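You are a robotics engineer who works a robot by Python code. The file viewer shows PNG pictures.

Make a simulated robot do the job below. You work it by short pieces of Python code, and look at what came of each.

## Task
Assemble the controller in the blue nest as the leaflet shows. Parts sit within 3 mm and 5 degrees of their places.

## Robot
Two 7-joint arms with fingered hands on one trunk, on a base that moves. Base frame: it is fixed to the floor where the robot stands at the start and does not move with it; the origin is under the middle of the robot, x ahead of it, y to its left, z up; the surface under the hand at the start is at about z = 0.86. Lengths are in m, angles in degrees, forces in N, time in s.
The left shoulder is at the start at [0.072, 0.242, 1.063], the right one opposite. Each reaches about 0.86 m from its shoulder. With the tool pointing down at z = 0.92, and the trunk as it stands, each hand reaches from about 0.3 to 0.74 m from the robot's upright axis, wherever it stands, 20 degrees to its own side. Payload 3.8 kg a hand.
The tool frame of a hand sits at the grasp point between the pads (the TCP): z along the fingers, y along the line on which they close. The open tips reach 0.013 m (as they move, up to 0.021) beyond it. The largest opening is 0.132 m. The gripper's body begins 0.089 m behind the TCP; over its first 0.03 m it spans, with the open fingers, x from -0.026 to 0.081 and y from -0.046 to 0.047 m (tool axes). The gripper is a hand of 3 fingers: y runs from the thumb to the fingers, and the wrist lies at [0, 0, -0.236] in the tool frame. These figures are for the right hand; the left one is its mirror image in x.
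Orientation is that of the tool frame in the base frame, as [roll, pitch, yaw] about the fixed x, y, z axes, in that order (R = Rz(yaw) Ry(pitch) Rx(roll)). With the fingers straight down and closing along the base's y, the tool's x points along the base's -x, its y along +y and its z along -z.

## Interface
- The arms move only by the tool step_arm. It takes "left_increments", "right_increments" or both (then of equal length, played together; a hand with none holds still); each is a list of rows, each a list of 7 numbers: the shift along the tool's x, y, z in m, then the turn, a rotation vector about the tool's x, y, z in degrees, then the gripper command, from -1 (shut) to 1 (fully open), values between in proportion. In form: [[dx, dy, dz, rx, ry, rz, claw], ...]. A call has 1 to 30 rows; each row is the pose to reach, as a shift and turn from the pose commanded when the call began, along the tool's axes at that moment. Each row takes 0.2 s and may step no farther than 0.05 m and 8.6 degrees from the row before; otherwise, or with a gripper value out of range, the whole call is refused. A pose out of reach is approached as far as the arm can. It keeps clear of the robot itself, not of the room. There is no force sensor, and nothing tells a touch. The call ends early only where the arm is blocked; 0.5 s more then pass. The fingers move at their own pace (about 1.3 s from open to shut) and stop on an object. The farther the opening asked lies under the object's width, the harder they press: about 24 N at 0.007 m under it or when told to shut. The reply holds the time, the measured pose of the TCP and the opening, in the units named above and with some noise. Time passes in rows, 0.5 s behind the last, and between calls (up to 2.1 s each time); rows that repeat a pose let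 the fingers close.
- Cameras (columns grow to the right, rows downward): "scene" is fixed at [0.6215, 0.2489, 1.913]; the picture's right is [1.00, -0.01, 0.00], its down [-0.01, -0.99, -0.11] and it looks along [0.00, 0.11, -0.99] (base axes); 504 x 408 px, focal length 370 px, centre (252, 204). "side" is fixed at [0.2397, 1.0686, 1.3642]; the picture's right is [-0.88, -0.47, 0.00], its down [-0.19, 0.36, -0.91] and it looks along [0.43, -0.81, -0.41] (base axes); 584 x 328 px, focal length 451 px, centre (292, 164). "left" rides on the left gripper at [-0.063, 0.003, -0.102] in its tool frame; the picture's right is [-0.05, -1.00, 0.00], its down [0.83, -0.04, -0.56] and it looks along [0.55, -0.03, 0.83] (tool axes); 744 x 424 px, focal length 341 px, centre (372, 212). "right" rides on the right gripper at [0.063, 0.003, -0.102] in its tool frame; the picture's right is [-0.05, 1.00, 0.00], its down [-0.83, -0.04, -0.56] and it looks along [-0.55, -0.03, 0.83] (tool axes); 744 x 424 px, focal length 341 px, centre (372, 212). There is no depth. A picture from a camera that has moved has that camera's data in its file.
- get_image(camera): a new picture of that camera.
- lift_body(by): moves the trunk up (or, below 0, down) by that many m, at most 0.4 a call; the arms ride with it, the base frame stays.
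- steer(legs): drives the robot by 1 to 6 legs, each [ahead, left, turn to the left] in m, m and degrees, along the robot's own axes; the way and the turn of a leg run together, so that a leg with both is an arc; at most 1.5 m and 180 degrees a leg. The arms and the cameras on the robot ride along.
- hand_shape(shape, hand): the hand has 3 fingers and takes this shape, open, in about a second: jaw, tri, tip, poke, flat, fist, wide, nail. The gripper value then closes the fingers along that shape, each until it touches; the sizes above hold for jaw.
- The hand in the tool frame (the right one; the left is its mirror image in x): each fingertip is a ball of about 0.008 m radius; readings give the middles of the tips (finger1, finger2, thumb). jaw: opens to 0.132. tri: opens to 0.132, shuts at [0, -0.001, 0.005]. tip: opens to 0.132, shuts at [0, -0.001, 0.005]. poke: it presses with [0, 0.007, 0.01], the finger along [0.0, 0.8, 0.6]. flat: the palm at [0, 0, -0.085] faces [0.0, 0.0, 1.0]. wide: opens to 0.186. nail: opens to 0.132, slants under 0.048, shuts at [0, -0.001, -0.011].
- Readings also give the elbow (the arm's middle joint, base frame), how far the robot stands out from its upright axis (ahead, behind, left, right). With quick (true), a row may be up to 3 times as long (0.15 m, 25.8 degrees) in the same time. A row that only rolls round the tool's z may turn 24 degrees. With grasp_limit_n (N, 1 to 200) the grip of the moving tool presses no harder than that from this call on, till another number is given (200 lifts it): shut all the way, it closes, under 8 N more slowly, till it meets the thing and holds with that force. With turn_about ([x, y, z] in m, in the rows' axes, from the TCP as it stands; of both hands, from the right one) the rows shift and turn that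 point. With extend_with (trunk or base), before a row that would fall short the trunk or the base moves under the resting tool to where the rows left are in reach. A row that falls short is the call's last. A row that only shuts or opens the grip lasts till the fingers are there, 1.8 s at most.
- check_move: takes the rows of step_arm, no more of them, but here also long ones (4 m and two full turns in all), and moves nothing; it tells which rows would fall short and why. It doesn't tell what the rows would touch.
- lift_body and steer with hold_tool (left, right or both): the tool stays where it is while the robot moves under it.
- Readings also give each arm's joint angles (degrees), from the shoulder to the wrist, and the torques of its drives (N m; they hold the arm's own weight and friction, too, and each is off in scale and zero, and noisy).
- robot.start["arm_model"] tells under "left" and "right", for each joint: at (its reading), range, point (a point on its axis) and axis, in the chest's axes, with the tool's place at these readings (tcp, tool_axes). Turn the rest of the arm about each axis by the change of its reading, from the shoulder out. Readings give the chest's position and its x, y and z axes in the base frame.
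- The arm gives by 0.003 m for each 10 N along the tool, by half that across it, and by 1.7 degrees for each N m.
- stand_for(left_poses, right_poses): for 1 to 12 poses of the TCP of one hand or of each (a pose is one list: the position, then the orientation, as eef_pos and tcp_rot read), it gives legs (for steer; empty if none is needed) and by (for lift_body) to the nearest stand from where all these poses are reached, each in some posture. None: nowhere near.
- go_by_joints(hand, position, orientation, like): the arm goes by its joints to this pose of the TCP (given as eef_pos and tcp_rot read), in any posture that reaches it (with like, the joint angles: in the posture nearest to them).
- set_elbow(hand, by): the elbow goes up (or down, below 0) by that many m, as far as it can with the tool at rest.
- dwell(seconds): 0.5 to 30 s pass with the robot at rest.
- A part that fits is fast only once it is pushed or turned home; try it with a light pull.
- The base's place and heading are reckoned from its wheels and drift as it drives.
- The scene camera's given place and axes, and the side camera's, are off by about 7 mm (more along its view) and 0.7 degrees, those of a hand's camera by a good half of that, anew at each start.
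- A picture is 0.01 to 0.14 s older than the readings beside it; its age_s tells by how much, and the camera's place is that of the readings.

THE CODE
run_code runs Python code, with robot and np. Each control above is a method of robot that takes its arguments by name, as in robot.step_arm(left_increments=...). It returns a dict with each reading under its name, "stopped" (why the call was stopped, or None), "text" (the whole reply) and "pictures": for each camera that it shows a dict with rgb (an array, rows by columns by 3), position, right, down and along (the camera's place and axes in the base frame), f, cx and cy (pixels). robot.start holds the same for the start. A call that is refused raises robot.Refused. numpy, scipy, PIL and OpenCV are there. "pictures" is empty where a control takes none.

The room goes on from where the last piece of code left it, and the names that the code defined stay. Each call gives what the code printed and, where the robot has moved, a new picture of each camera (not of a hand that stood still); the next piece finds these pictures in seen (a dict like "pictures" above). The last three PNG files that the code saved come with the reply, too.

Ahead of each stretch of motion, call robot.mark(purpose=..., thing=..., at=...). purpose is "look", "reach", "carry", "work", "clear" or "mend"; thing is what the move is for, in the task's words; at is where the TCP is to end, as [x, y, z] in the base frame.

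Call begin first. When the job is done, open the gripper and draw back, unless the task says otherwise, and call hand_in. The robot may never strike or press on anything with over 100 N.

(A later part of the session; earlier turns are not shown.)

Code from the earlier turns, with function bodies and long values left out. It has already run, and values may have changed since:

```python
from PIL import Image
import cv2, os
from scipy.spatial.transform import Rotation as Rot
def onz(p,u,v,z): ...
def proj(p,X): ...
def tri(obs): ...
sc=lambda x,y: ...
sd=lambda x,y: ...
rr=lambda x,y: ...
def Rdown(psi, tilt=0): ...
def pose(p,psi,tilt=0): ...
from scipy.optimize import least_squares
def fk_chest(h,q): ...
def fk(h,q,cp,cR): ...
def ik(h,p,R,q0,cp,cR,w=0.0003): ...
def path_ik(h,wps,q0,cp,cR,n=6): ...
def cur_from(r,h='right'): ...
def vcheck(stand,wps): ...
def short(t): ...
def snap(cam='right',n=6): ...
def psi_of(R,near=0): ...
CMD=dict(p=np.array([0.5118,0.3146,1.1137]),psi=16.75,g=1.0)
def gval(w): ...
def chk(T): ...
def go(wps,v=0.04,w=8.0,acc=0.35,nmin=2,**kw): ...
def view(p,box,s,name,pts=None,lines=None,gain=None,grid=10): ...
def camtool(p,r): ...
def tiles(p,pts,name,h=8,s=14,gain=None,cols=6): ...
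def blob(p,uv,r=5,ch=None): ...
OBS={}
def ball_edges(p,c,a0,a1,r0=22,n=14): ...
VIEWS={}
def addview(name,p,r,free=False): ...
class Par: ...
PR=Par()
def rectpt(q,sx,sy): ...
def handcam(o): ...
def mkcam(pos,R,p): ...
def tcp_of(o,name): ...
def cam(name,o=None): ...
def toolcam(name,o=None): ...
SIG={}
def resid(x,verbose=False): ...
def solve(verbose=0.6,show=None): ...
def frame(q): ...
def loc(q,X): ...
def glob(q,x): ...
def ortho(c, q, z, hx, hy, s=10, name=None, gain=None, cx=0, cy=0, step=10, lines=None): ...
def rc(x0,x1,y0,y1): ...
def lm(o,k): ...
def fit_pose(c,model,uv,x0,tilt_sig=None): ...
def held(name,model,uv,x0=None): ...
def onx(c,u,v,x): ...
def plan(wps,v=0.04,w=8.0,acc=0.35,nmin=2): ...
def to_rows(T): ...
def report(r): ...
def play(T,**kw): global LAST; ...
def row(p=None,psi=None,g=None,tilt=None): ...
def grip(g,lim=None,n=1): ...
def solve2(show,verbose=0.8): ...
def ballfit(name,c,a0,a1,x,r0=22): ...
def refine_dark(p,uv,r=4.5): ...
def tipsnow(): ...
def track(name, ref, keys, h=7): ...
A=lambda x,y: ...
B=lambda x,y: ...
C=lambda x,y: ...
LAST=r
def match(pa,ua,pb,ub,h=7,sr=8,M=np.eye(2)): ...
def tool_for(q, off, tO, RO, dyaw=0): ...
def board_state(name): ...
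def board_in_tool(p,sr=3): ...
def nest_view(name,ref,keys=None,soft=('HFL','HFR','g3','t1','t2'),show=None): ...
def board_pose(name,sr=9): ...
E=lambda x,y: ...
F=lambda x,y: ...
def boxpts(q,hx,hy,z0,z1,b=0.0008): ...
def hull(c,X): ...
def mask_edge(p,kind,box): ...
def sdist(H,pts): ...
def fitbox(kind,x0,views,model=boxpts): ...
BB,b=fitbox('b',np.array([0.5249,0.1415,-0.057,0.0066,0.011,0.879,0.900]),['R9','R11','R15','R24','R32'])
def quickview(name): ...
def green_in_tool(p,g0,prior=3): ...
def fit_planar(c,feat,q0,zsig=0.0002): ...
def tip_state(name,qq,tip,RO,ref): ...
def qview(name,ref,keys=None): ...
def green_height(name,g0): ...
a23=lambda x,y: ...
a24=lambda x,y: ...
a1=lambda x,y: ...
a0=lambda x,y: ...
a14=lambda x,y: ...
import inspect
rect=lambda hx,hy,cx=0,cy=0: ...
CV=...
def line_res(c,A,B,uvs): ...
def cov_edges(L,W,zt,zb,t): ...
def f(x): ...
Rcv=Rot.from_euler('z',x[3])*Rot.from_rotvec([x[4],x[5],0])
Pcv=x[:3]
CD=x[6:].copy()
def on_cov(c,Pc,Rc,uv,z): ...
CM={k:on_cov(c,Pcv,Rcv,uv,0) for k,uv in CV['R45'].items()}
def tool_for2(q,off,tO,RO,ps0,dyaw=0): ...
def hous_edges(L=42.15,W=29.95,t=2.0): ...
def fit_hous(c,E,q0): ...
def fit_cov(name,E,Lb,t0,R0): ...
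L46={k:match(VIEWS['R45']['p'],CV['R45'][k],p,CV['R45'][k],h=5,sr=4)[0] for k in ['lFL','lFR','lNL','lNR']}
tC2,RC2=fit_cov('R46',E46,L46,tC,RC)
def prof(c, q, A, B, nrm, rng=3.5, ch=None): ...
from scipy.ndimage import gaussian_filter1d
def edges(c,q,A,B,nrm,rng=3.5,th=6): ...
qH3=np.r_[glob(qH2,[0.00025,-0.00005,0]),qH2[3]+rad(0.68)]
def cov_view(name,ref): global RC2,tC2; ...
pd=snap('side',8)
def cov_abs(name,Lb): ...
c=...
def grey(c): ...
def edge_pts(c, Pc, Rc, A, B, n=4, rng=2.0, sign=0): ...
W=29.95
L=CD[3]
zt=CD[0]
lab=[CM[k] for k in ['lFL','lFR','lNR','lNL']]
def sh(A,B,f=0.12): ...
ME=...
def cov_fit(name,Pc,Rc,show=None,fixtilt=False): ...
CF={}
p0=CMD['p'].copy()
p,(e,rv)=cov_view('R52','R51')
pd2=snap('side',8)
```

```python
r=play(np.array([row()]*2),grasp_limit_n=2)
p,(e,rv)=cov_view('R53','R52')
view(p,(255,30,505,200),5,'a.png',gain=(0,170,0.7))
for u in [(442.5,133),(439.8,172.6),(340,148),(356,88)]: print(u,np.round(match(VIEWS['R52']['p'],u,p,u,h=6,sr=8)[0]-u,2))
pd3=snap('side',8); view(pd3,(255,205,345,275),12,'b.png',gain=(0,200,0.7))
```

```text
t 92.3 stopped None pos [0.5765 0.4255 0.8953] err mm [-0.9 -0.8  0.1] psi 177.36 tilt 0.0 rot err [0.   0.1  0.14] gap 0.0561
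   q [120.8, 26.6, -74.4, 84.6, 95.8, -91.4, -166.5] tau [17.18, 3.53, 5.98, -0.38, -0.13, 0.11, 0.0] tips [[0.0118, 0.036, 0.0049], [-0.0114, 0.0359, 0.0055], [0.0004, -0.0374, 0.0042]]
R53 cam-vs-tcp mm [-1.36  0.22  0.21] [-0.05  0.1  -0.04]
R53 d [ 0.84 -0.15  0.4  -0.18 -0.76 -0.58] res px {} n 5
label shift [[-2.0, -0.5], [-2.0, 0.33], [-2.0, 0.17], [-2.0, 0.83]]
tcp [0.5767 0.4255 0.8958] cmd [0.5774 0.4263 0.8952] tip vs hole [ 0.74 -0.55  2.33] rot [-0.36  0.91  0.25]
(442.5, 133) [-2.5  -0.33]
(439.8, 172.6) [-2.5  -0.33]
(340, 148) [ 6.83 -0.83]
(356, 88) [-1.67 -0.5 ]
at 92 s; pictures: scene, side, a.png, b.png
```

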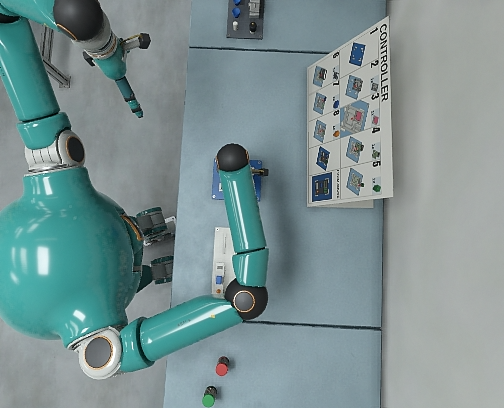

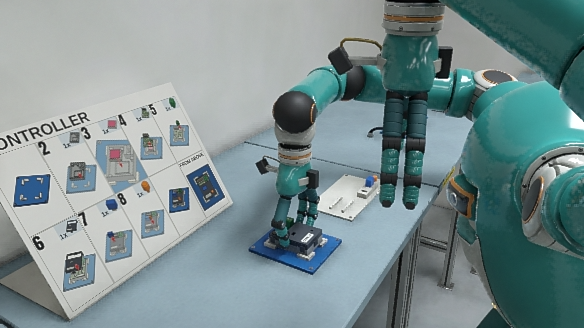

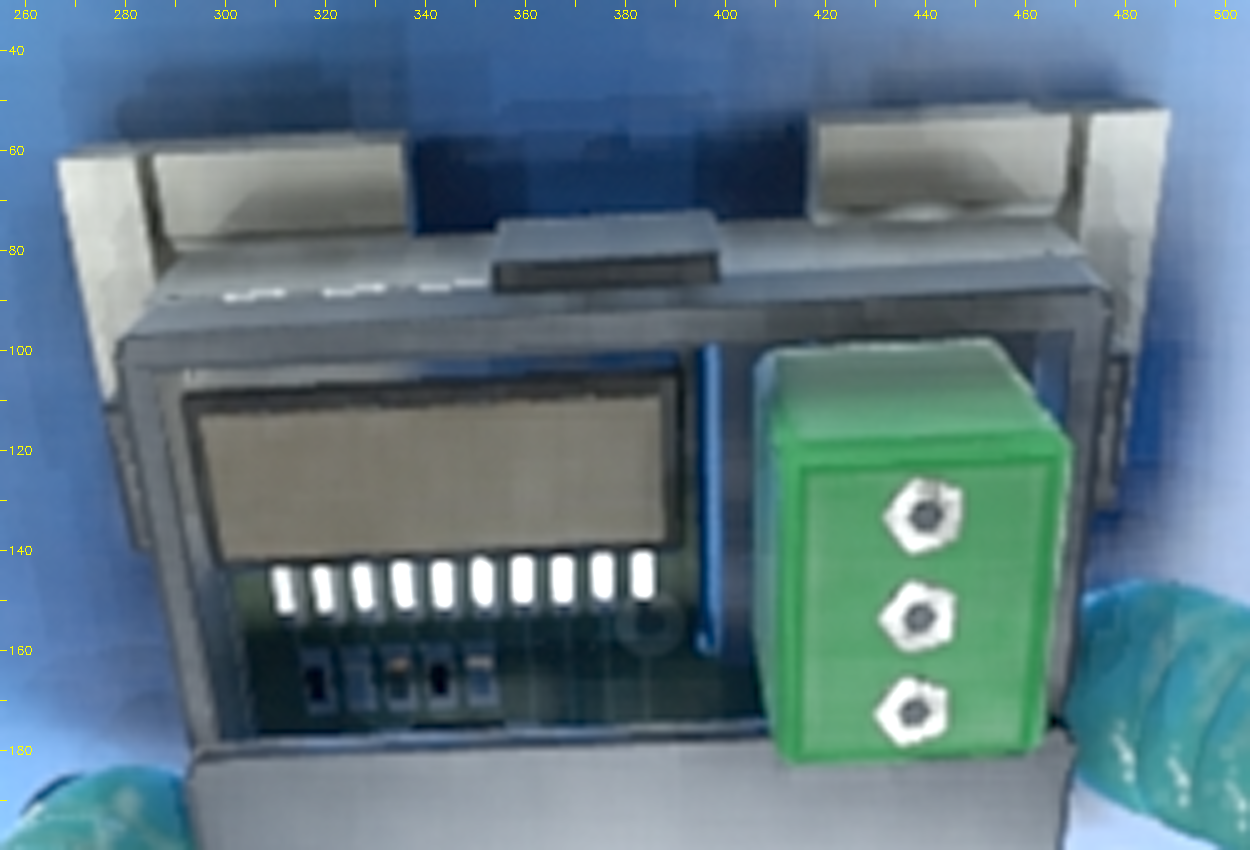

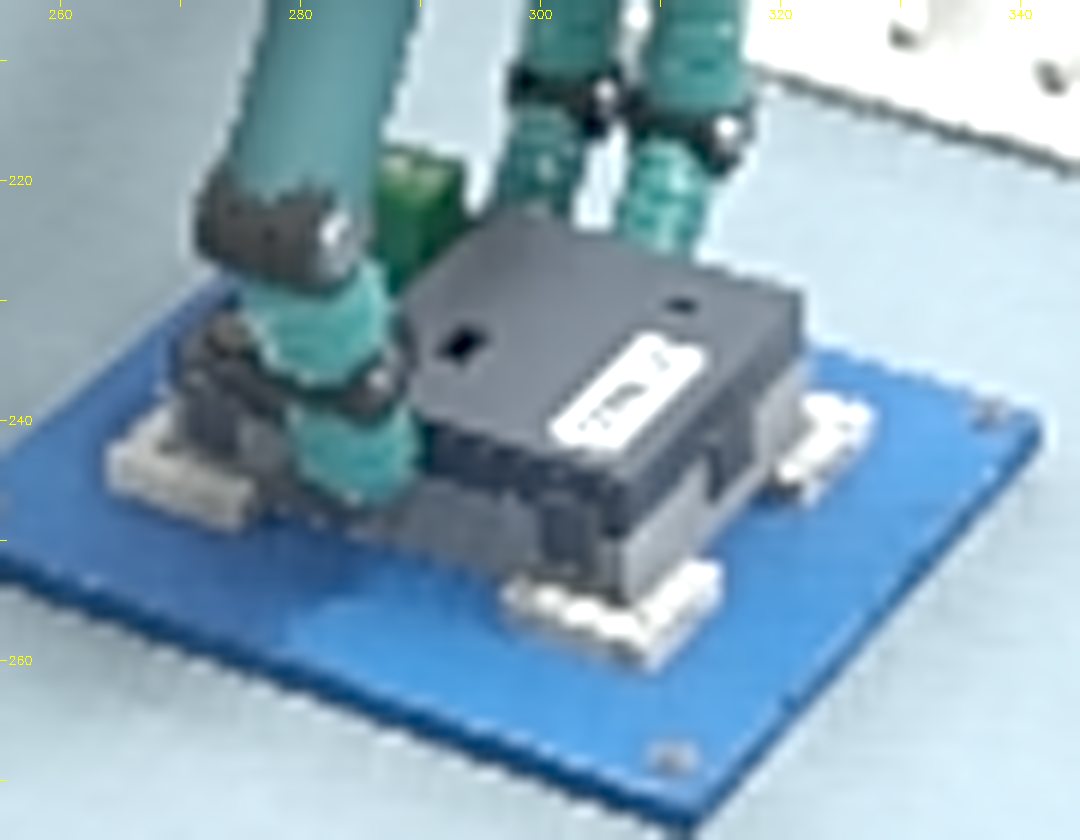

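```python
p0=CMD['p'].copy()
r=play(np.array([row(p=np.r_[p0[:2],z]) for z in (0.8938,0.8924,0.8916)]))
robot.mark(purpose='clear',thing='dark cover',at=[0.5774,0.4263,0.93])
r=play(np.array([row(g=gval(0.072))]),grasp_limit_n=200)
p,(e,rv)=cov_view('R54','R53')
c=cam('R54')
ortho(c,qH3,0.8955,55,42,10,'a.png',gain=(0,220,0.75),lines=[rect(42.15,29.95)])
view(p,(280,180,480,310),6,'b.png',gain=(0,220,0.75))
```

```text
t 93.0 stopped None pos [0.5766 0.4254 0.8928] err mm [-0.8 -0.9  1.2] psi 177.36 tilt 0.0 rot err [0.1  0.1  0.14] gap 0.0557
   q [120.6, 26.6, -74.5, 84.6, 95.5, -91.2, -166.4] tau [15.34, 3.06, 4.88, -0.4, -0.09, 0.09, 0.0] tips [[0.0121, 0.0366, 0.0059], [-0.012, 0.0372, 0.0052], [0.0004, -0.037, 0.0045]]
t 94.2 stopped None pos [0.5785 0.4264 0.8921] err mm [1.1 0.1 0.5] psi 177.36 tilt 0.0 rot err [0.   0.1  0.14] gap 0.0722
   q [120.5, 26.5, -74.6, 84.6, 95.5, -91.2, -166.5] tau [16.63, 3.58, 5.78, -0.31, 0.06, 0.1, 0.02] tips [[0.0116, 0.0448, 0.0044], [-0.0122, 0.043, 0.0052], [-0.0002, -0.0455, 0.0044]]
R54 cam-vs-tcp mm [-2.06 -0.34 -0.1 ] [ 0.01 -0.01 -0.05]
R54 d [-0.85 -0.56  0.23 -0.41 -0.58  0.15] res px {} n 5
label shift [[-2.33, 4.0], [-1.67, 4.0], [-2.33, 4.0], [-1.33, 4.0]]
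tcp [0.5766 0.4257 0.8923] cmd [0.5774 0.4263 0.8916] tip vs hole [ 0.69 -0.35 -1.19] rot [-0.34  0.86  0.29]
at 94 s; pictures: scene, right, side, a.png, b.png
```

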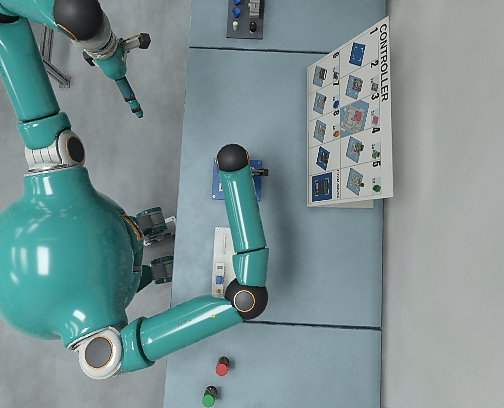

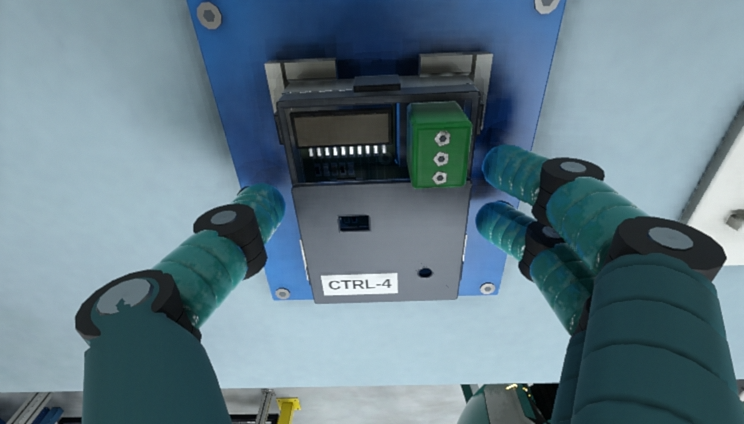

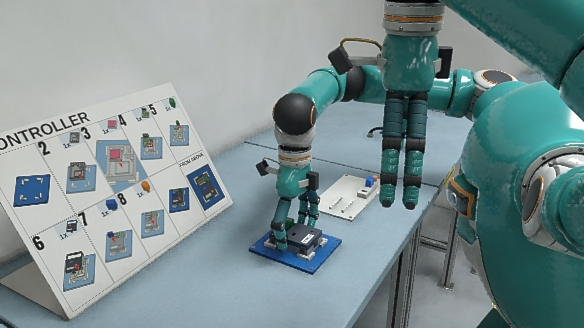

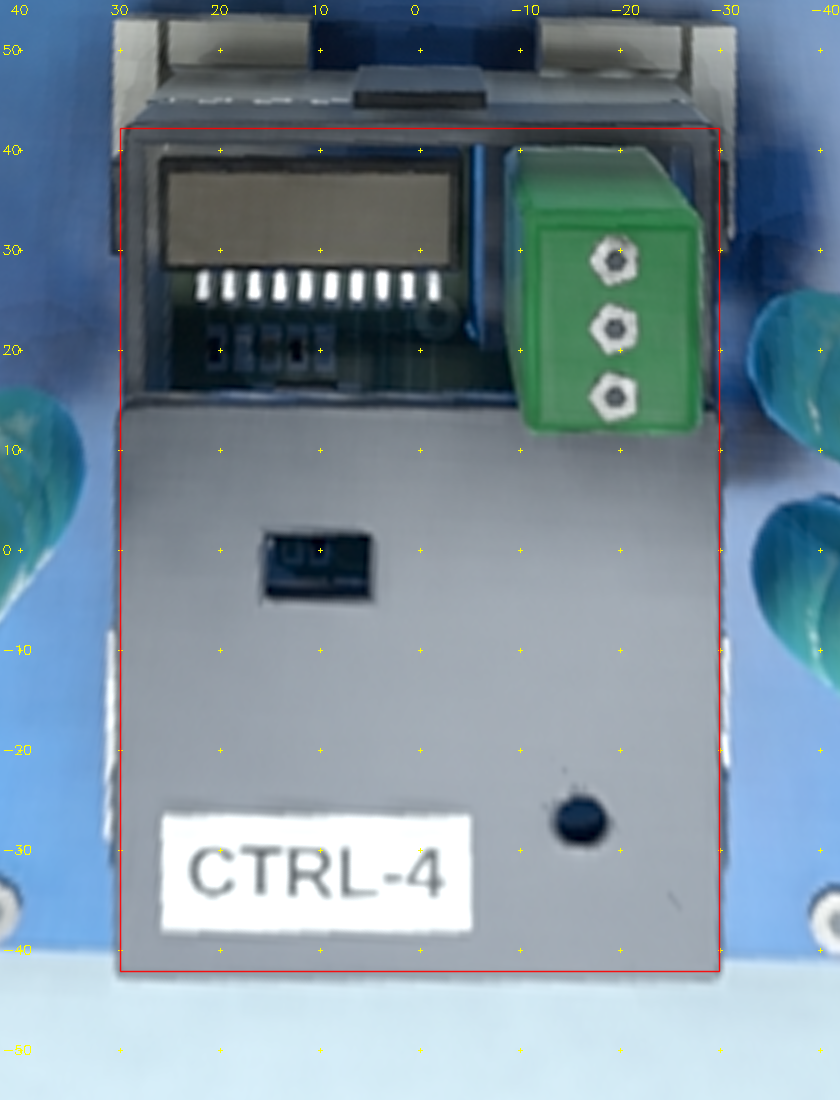

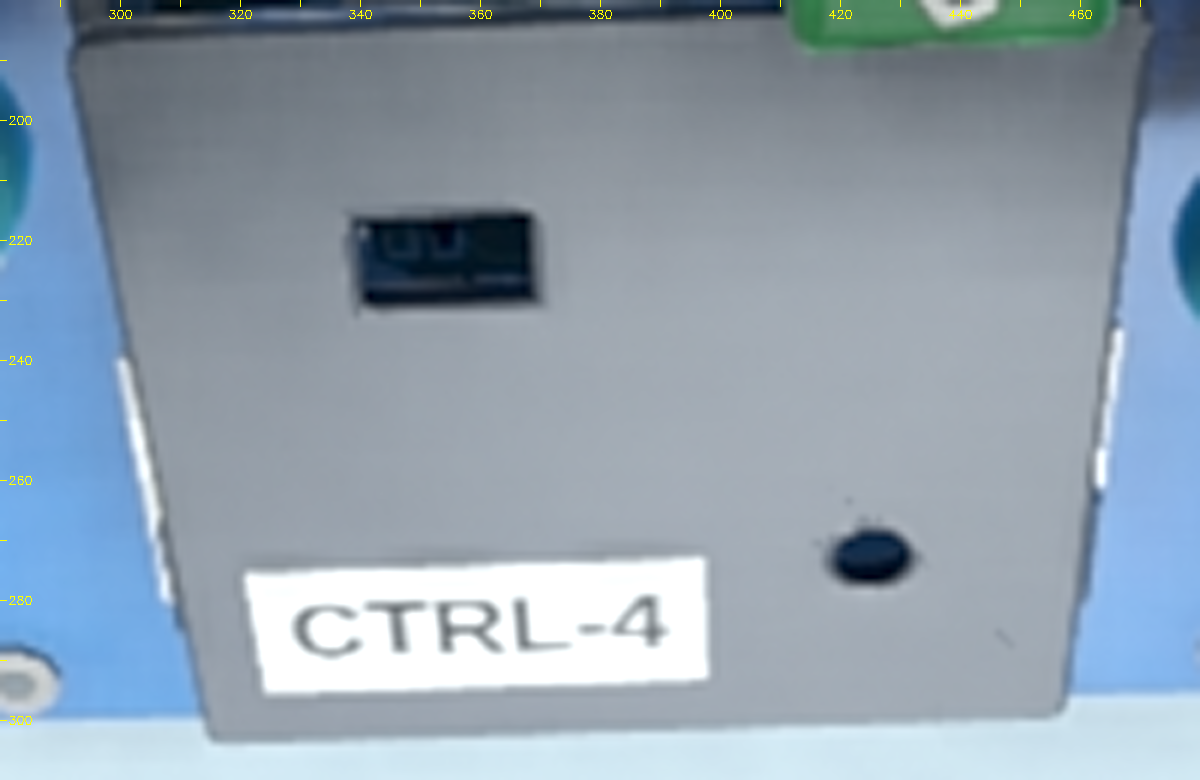

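```python
CV['R54']=dict(hFL=(338,215),hFR=(369,213.8),hNL=(339.3,232.6),hNR=(371,231),kh=(425.3,272.6),lFL=(320.6,275.5),lFR=(397.6,272.6),lNL=(324,295.8),lNR=(398.2,293.2))
print(BB)
psB=86.8
hb=np.array([0.5247,0.1415,0.921])+Rdown(psB).apply([0,0.0006,0])
p0=CMD['p'].copy()
robot.mark(purpose='reach',thing='blue relay',at=[0.5241,0.1415,0.900])
r=go([(p0+[0,0,0.02],CMD['psi'],CMD['g']),(p0+[-0.002,-0.012,0.045],CMD['psi']-5,gval(0.068)),(np.array([0.548,0.28,0.955]),132,gval(0.045)),(hb+[0.001,0.008,0.02],psB+3,gval(0.03)),(hb,psB,gval(0.03))],v=0.036,w=8.2)
p=snap('right',6); addview('R55',p,LAST)
view(p,(280,20,470,230),5,'a.png')
```

```text
[ 0.5247  0.1415 -0.0562  0.0068  0.0106  0.8798  0.8998]
14 rows
t 97.4 stopped None pos [0.5256 0.1413 0.9213] err mm [ 1.5 -0.2  0.3] psi 86.80 tilt 0.0 rot err [0.12 0.39 0.1 ] gap 0.0297
   q [116.9, 79.3, -71.8, 140.7, 106.9, -86.0, -72.2] tau [9.96, 1.2, 4.35, -1.5, 0.04, 0.04, -0.02] tips [[0.0123, 0.0244, 0.0067], [-0.0115, 0.0229, 0.0055], [-0.0002, -0.0237, 0.004]]
R55 cam-vs-tcp mm [-1.85 -0.38  1.11] [ 0.09 -0.21  0.04]
at 97 s; pictures: scene, right, side, a.png
```

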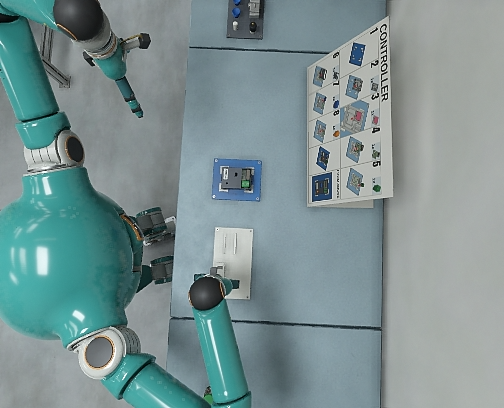

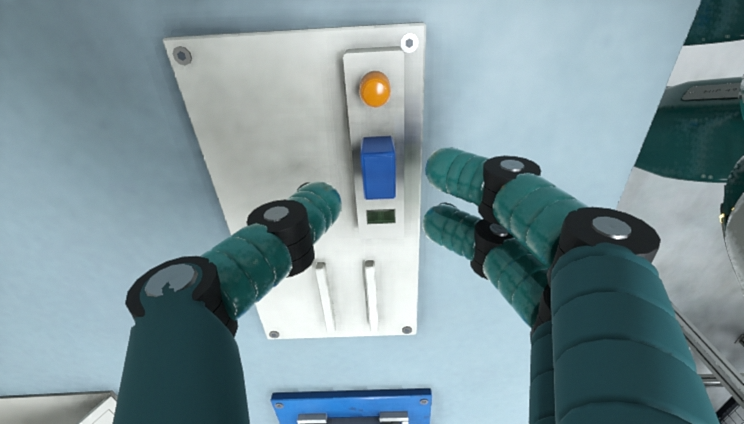

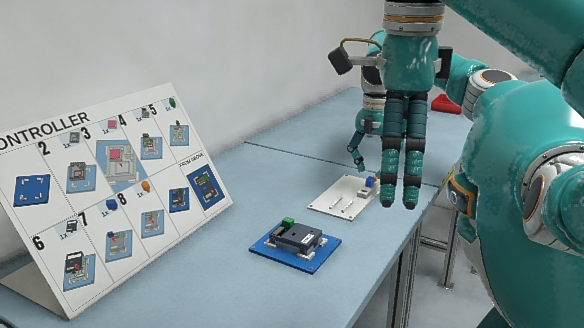

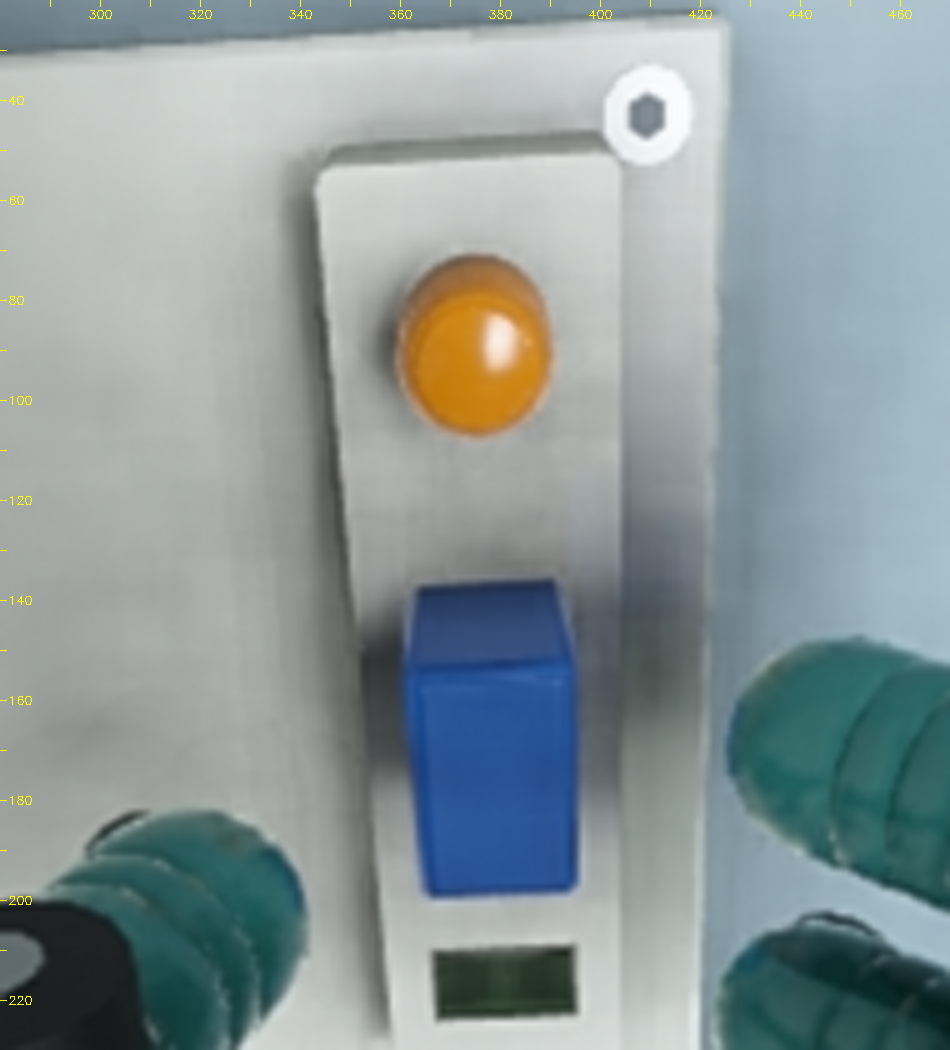

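```python
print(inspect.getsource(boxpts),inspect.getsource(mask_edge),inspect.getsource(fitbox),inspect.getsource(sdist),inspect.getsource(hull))
c=cam('R55')
o={}
for k in ['t1','t2','t3','t4','n3','n4']:
    u=proj(c,lm(PR.v,k)); o[k]=refine_dark(p,u,3 if k in('t1','t2','n3','n4') else 4.5); print(k,np.round(u,1),np.round(o[k],1),lm(PR.v,k))
tiles(p,o,'a.png',h=12,s=8)
ps=snap('scene',8); view(ps,(205,150,275,210),14,'b.png')
```

```text
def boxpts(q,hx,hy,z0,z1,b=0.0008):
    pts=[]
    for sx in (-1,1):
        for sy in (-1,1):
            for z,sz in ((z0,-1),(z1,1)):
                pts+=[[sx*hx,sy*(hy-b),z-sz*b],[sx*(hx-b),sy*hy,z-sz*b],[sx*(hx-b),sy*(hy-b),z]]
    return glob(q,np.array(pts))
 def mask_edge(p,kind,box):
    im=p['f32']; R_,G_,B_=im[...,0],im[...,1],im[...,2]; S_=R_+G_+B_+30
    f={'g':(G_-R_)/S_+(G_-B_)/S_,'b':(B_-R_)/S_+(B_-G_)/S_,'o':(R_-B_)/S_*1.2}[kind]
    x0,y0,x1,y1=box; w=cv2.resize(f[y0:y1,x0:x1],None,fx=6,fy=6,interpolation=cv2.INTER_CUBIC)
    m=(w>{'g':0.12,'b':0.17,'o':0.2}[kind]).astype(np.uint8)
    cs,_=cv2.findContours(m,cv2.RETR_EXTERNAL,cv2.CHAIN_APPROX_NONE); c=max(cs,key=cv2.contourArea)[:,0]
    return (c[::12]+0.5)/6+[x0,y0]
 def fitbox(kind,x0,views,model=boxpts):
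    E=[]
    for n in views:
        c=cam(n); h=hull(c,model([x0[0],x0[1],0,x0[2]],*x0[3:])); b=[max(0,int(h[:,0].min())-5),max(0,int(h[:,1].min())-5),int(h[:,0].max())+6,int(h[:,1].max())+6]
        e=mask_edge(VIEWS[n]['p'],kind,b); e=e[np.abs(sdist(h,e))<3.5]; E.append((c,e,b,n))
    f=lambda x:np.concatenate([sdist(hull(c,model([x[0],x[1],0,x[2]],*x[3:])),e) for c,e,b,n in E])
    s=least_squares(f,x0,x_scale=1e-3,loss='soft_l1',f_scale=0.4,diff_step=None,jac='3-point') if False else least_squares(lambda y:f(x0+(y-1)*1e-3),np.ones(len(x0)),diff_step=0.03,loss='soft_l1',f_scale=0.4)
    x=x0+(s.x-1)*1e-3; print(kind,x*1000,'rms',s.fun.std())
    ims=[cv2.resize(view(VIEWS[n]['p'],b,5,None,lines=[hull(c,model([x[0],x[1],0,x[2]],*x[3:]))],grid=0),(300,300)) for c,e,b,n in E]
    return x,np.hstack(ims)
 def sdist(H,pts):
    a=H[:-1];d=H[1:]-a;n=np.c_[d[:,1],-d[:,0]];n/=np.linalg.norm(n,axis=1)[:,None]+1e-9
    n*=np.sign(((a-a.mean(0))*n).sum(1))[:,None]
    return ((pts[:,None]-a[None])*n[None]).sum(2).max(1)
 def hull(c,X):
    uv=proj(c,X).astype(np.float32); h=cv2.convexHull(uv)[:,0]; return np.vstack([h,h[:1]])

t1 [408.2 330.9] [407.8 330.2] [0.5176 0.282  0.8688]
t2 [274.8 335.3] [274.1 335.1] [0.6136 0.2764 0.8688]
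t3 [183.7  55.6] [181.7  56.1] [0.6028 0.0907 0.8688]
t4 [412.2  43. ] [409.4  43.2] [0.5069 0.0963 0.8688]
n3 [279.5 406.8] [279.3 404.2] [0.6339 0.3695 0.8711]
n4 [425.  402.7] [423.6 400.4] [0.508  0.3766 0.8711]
at 97 s; pictures: a.png, b.png
```

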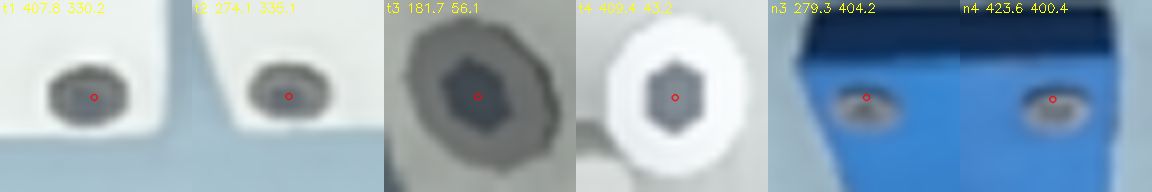

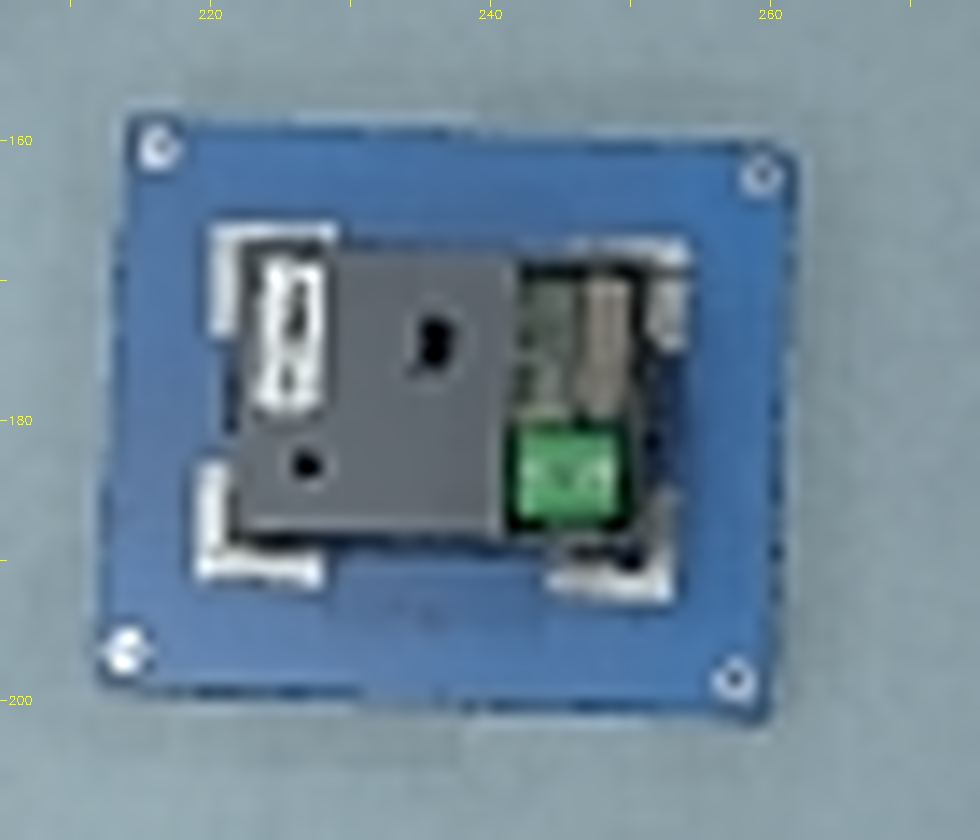

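```python
OBS['R55']=dict(t1=(407.0,330.0),t2=(274.1,334.6),t3=(181.7,56.0),t4=(409.4,43.1),n3=(279.3,405.3),n4=(424.2,401.5)); 
for k in ('n3','n4'): SIG[('R55',k)]=0.6
P55,_=quickview('R55'); print(P55,CMD['p'])
vs=[n for n in ['R9','R12','R13','R24','R32','R33','R34','R35','R55'] if n in VIEWS]
for n in vs:
    c=cam(n); print(n,np.round(proj(c,[0.5247,0.1415,0.89])),np.round(proj(c,[0.5224,0.1091,0.885])),np.round(c['position'],3))
x,im=fitbox('b',BB.copy(),['R32','R33','R55']); Image.fromarray(im).save('a.png'); BB2=x
def cylpts(q,r,z0,z1,b=0.0008,rb=None):
    a=np.linspace(0,2*np.pi,48,endpoint=False); C=np.c_[np.cos(a),np.sin(a)]; rb=r if rb is None else rb
    return glob(q,np.vstack([np.c_[C*rr,np.full(48,z)] for rr,z in ((rb,z0),(r,z1-b),(r-b,z1))]))
x,im=fitbox('o',np.array([0.5224,0.1091,0,0.006,0.8795,0.8903]),['R32','R33','R55'],model=cylpts); Image.fromarray(im).save('b.png'); KB=x
```

```text
R55 d [-1.   -0.08  0.51  1.91  0.04 -1.67] res px {} n 6
[0.5237 0.141  0.9224] [0.5241 0.1415 0.921 ]
R9 [270. 128.] [278. 186.] [0.57  0.194 1.037]
R12 [423.  60.] [328.  50.] [0.505 0.125 1.014]
R13 [426.  60.] [330.  51.] [0.505 0.124 1.014]
R24 [303. 380.] [317. 402.] [0.596 0.308 0.995]
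R32 [382. 228.] [384. 270.] [0.532 0.24  1.026]
R33 [384. 257.] [385. 299.] [0.531 0.241 1.005]
R34 [382. 254.] [383. 297.] [0.532 0.239 1.005]
R35 [385. 214.] [386. 255.] [0.53  0.24  1.038]
R55 [378. 168.] [376.  89.] [0.521 0.075 1.026]
b [524.4959 141.3982 -60.7156   6.9904  10.1429 878.6007 900.6339] rms 0.8141318144969084
o [522.6665 109.2504  28.8704   5.6662 881.4911 890.401 ] rms 0.5315552704579383
at 97 s; pictures: a.png, b.png
```

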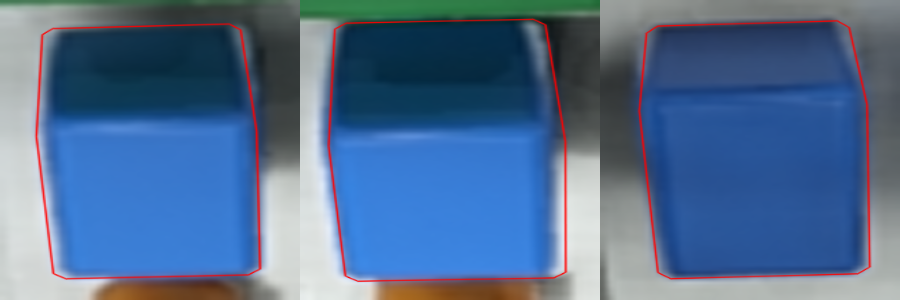

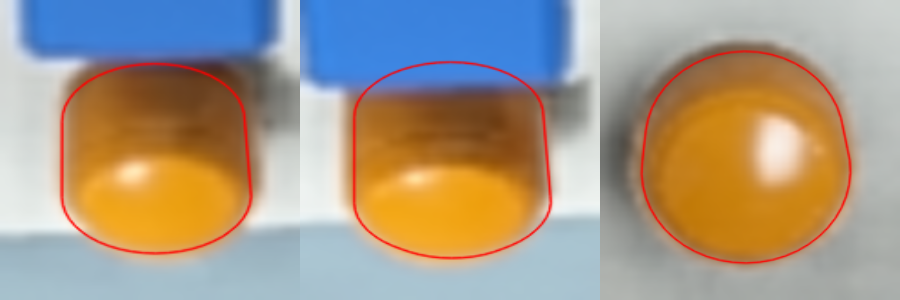

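```python
def sil_pts(c,H,rng=2.0,step=2.0,minlen=0,th=4,skip=None):
    im=grey(c); out=[]
    seg=np.linalg.norm(np.diff(H,axis=0),axis=1); S=np.r_[0,np.cumsum(seg)]; cen=H[:-1].mean(0)
    o=np.arange(-rng-2,rng+2.001,0.1)
    for s in np.arange(0.5,S[-1],step):
        i=min(np.searchsorted(S,s)-1,len(seg)-1)
        if seg[i]<minlen: continue
        d=(H[i+1]-H[i])/seg[i]; P0=H[i]+d*(s-S[i]); n=np.array([d[1],-d[0]]); n*=np.sign(n@(P0-cen))
        if skip is not None and skip(P0): continue
        P=P0+np.linspace(-1,1,5)[:,None,None]*d+o[None,:,None]*n
        v=cv2.remap(im,(P[...,0]-.5).astype(np.float32),(P[...,1]-.5).astype(np.float32),cv2.INTER_CUBIC).mean(0)
        g=np.abs(gaussian_filter1d(v,4,order=1))*10; g[np.abs(o)>rng]=0; j=g.argmax()
        if g[j]>th and abs(o[j])<rng-0.05: out.append(P0+o[j]*n)
    return np.array(out)
def fit_sil(x0,cams,model,free=None,sig=None,rng=2.0,minlen=0,skips=None,s=6):
    x=np.array(x0,float); free=list(range(len(x))) if free is None else free
    for it in range(3):
        E=[sil_pts(c,hull(c,model(x)),rng if it<2 else 1.2,minlen=minlen,skip=skips[i] if skips else None) for i,c in enumerate(cams)]
        def f(y):
            z=x.copy(); z[free]+=(y-1)*1e-3
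            e=np.concatenate([sdist(hull(c,model(z)),e) for c,e in zip(cams,E)])
            return e if sig is None else np.r_[e,0.5*((z-x0)/sig)[free]]
        r=least_squares(f,np.ones(len(free)),diff_step=0.03,loss='soft_l1',f_scale=0.3); x[free]+=(r.x-1)*1e-3
    ims=[]
    for c,e in zip(cams,E):
        h=hull(c,model(x)); b=[max(0,int(h[:,0].min())-8),max(0,int(h[:,1].min())-8),int(h[:,0].max())+9,int(h[:,1].max())+9]
        v=view(c,b,s,None,lines=[h],grid=0); ims.append(v)
    Hm=max(i.shape[0] for i in ims); im=np.hstack([np.pad(i,((0,Hm-i.shape[0]),(0,4),(0,0))) for i in ims])
    print(np.round(x*1000,2),'rms %.2f n %d'%(r.fun.std(),len(r.fun))); return x,im
mb=lambda x:boxpts([x[0],x[1],0,x[2]],*x[3:])
mk=lambda x:cylpts([x[0],x[1],0,0],*x[2:])
BB2,im=fit_sil(BB,[cam(n) for n in ['R12','R32','R33','R55']],mb,minlen=6); Image.fromarray(im).save('a.png')
KB,im=fit_sil([0.5226,0.1092,0.006,0.8795,0.8903,0.001],[cam(n) for n in ['R9','R12','R32','R55']],mk,skips=[None,None,lambda P:P[1]<262,None]); Image.fromarray(im).save('b.png')
```

```text
[524.57 141.4  -47.66   6.85  10.48 878.95 900.25] rms 0.57 n 343
[522.79 109.22   6.02 879.67 895.07   6.51] rms 0.47 n 184
at 97 s; pictures: a.png, b.png
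```

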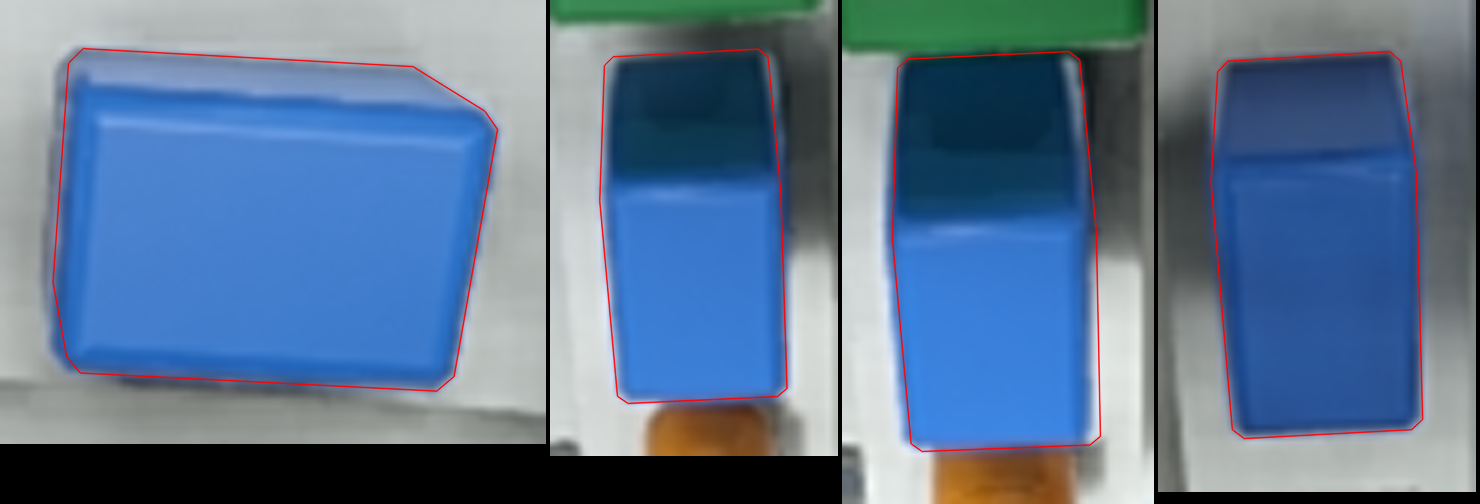

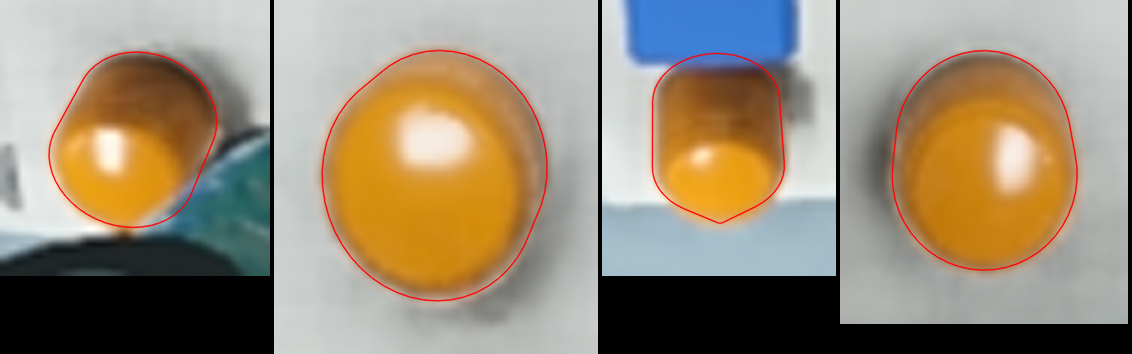

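```python
KB,im=fit_sil([0.5227,0.1092,0.006,0.8795,0.8903,0.001],[cam(n) for n in ['R9','R12','R32','R55']],mk,free=[0,1,2,3,4],skips=[lambda P:P[0]+P[1]>475,None,lambda P:P[1]<262,None]); Image.fromarray(im).save('b.png')
psB=87.0
tg=np.array([0.5243,0.1418,0.8992])
r=go([(tg,psB,gval(0.024))],v=0.011)
p=snap('right',6); addview('R56',p,LAST); OBS['R56']=track('R56','R55',['t1','t2','t3','t4']); P56,_=quickview('R56'); print(P56)
view(p,(300,90,470,260),6,'a.png',lines=[hull(cam('R56'),mb(BB2))])
```

```text
[522.76 109.22   5.98 879.58 889.69   1.  ] rms 0.44 n 172
4 rows
t 98.7 stopped None pos [0.5229 0.1427 0.9   ] err mm [-1.4  0.9  0.8] psi 87.00 tilt 0.0 rot err [0.11 0.19 0.1 ] gap 0.026
   q [114.0, 78.2, -73.3, 141.6, 102.6, -84.5, -71.3] tau [10.34, 2.34, 4.52, -1.06, 0.09, 0.1, 0.04] tips [[0.0122, 0.0201, 0.0043], [-0.0115, 0.02, 0.0048], [-0.0004, -0.0208, 0.0026]]
R56 cam-vs-tcp mm [ 0.4   0.17 -0.07] [-0.05  0.15 -0.1 ]
R56 d [ 0.21 -0.71  0.47  2.17  0.15 -0.86] res px {} n 4
[0.5233 0.1421 0.9004]
at 99 s; pictures: scene, right, side, b.png, a.png
```

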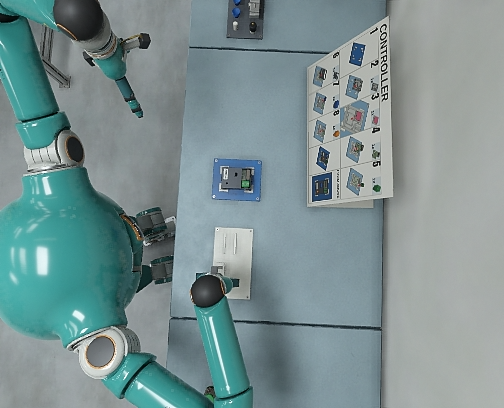

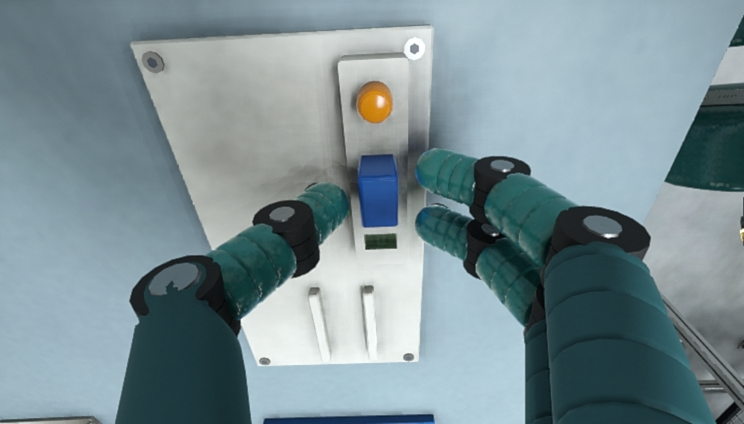

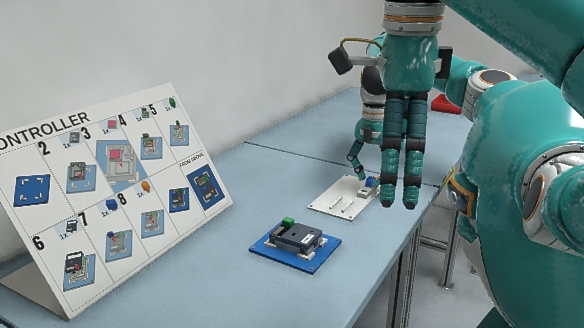

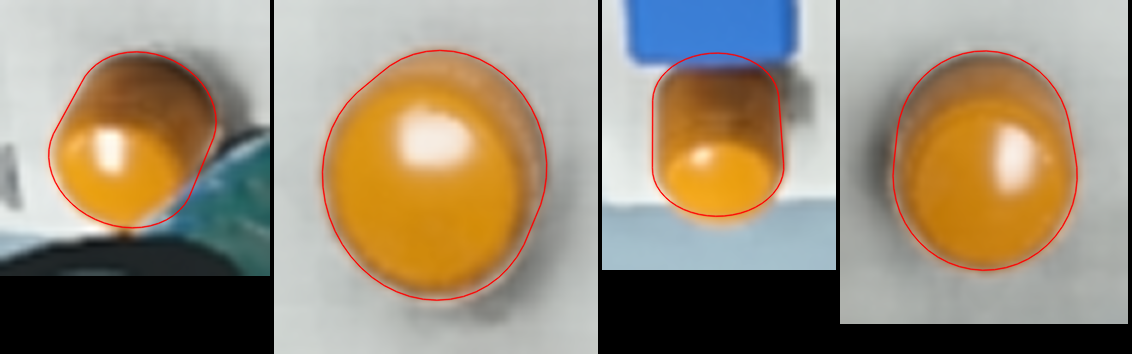

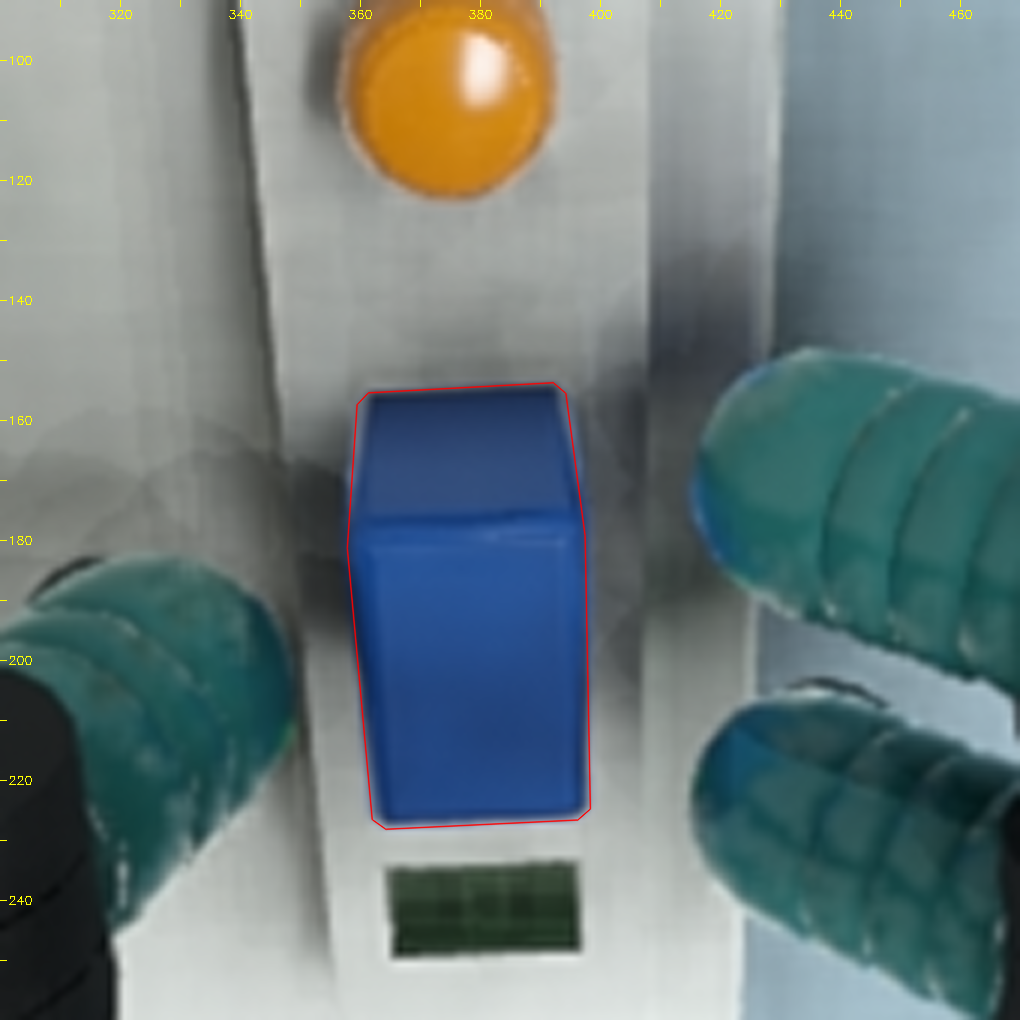

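```python
t2=CMD['p']+[0.0007,-0.0006,0]
play(np.array([row(p=t2,g=gval(0.021)),row(p=t2,g=-1),row(p=t2,g=-1)]),grasp_limit_n=12)
p=snap('right',6); addview('R57',p,LAST); OBS['R57']=track('R57','R56',['t1','t2','t3','t4']); P57,_=quickview('R57'); print(P57)
view(p,(320,130,440,250),8,'a.png',lines=[hull(cam('R57'),mb(BB2))])
```

```text
t 100.2 stopped None pos [0.5253 0.141  0.901 ] err mm [ 0.3 -0.2  1.8] psi 87.00 tilt 0.0 rot err [0.11 0.19 0.  ] gap 0.0089
   q [113.9, 78.5, -73.3, 141.6, 102.6, -84.5, -71.6] tau [9.86, 1.7, 4.43, -1.09, 0.05, 0.1, 0.03] tips [[0.0119, 0.0117, 0.0046], [-0.0118, 0.0123, 0.0051], [0.0, -0.0137, 0.0041]]
R57 cam-vs-tcp mm [-2.55  1.87 -0.57] [ 0.13  0.12 -0.1 ]
R57 d [ 0.3  -0.91 -0.23  1.06  0.26 -0.73] res px {} n 4
[0.5243 0.141  0.9005]
at 100 s; pictures: scene, right, side, a.png
```

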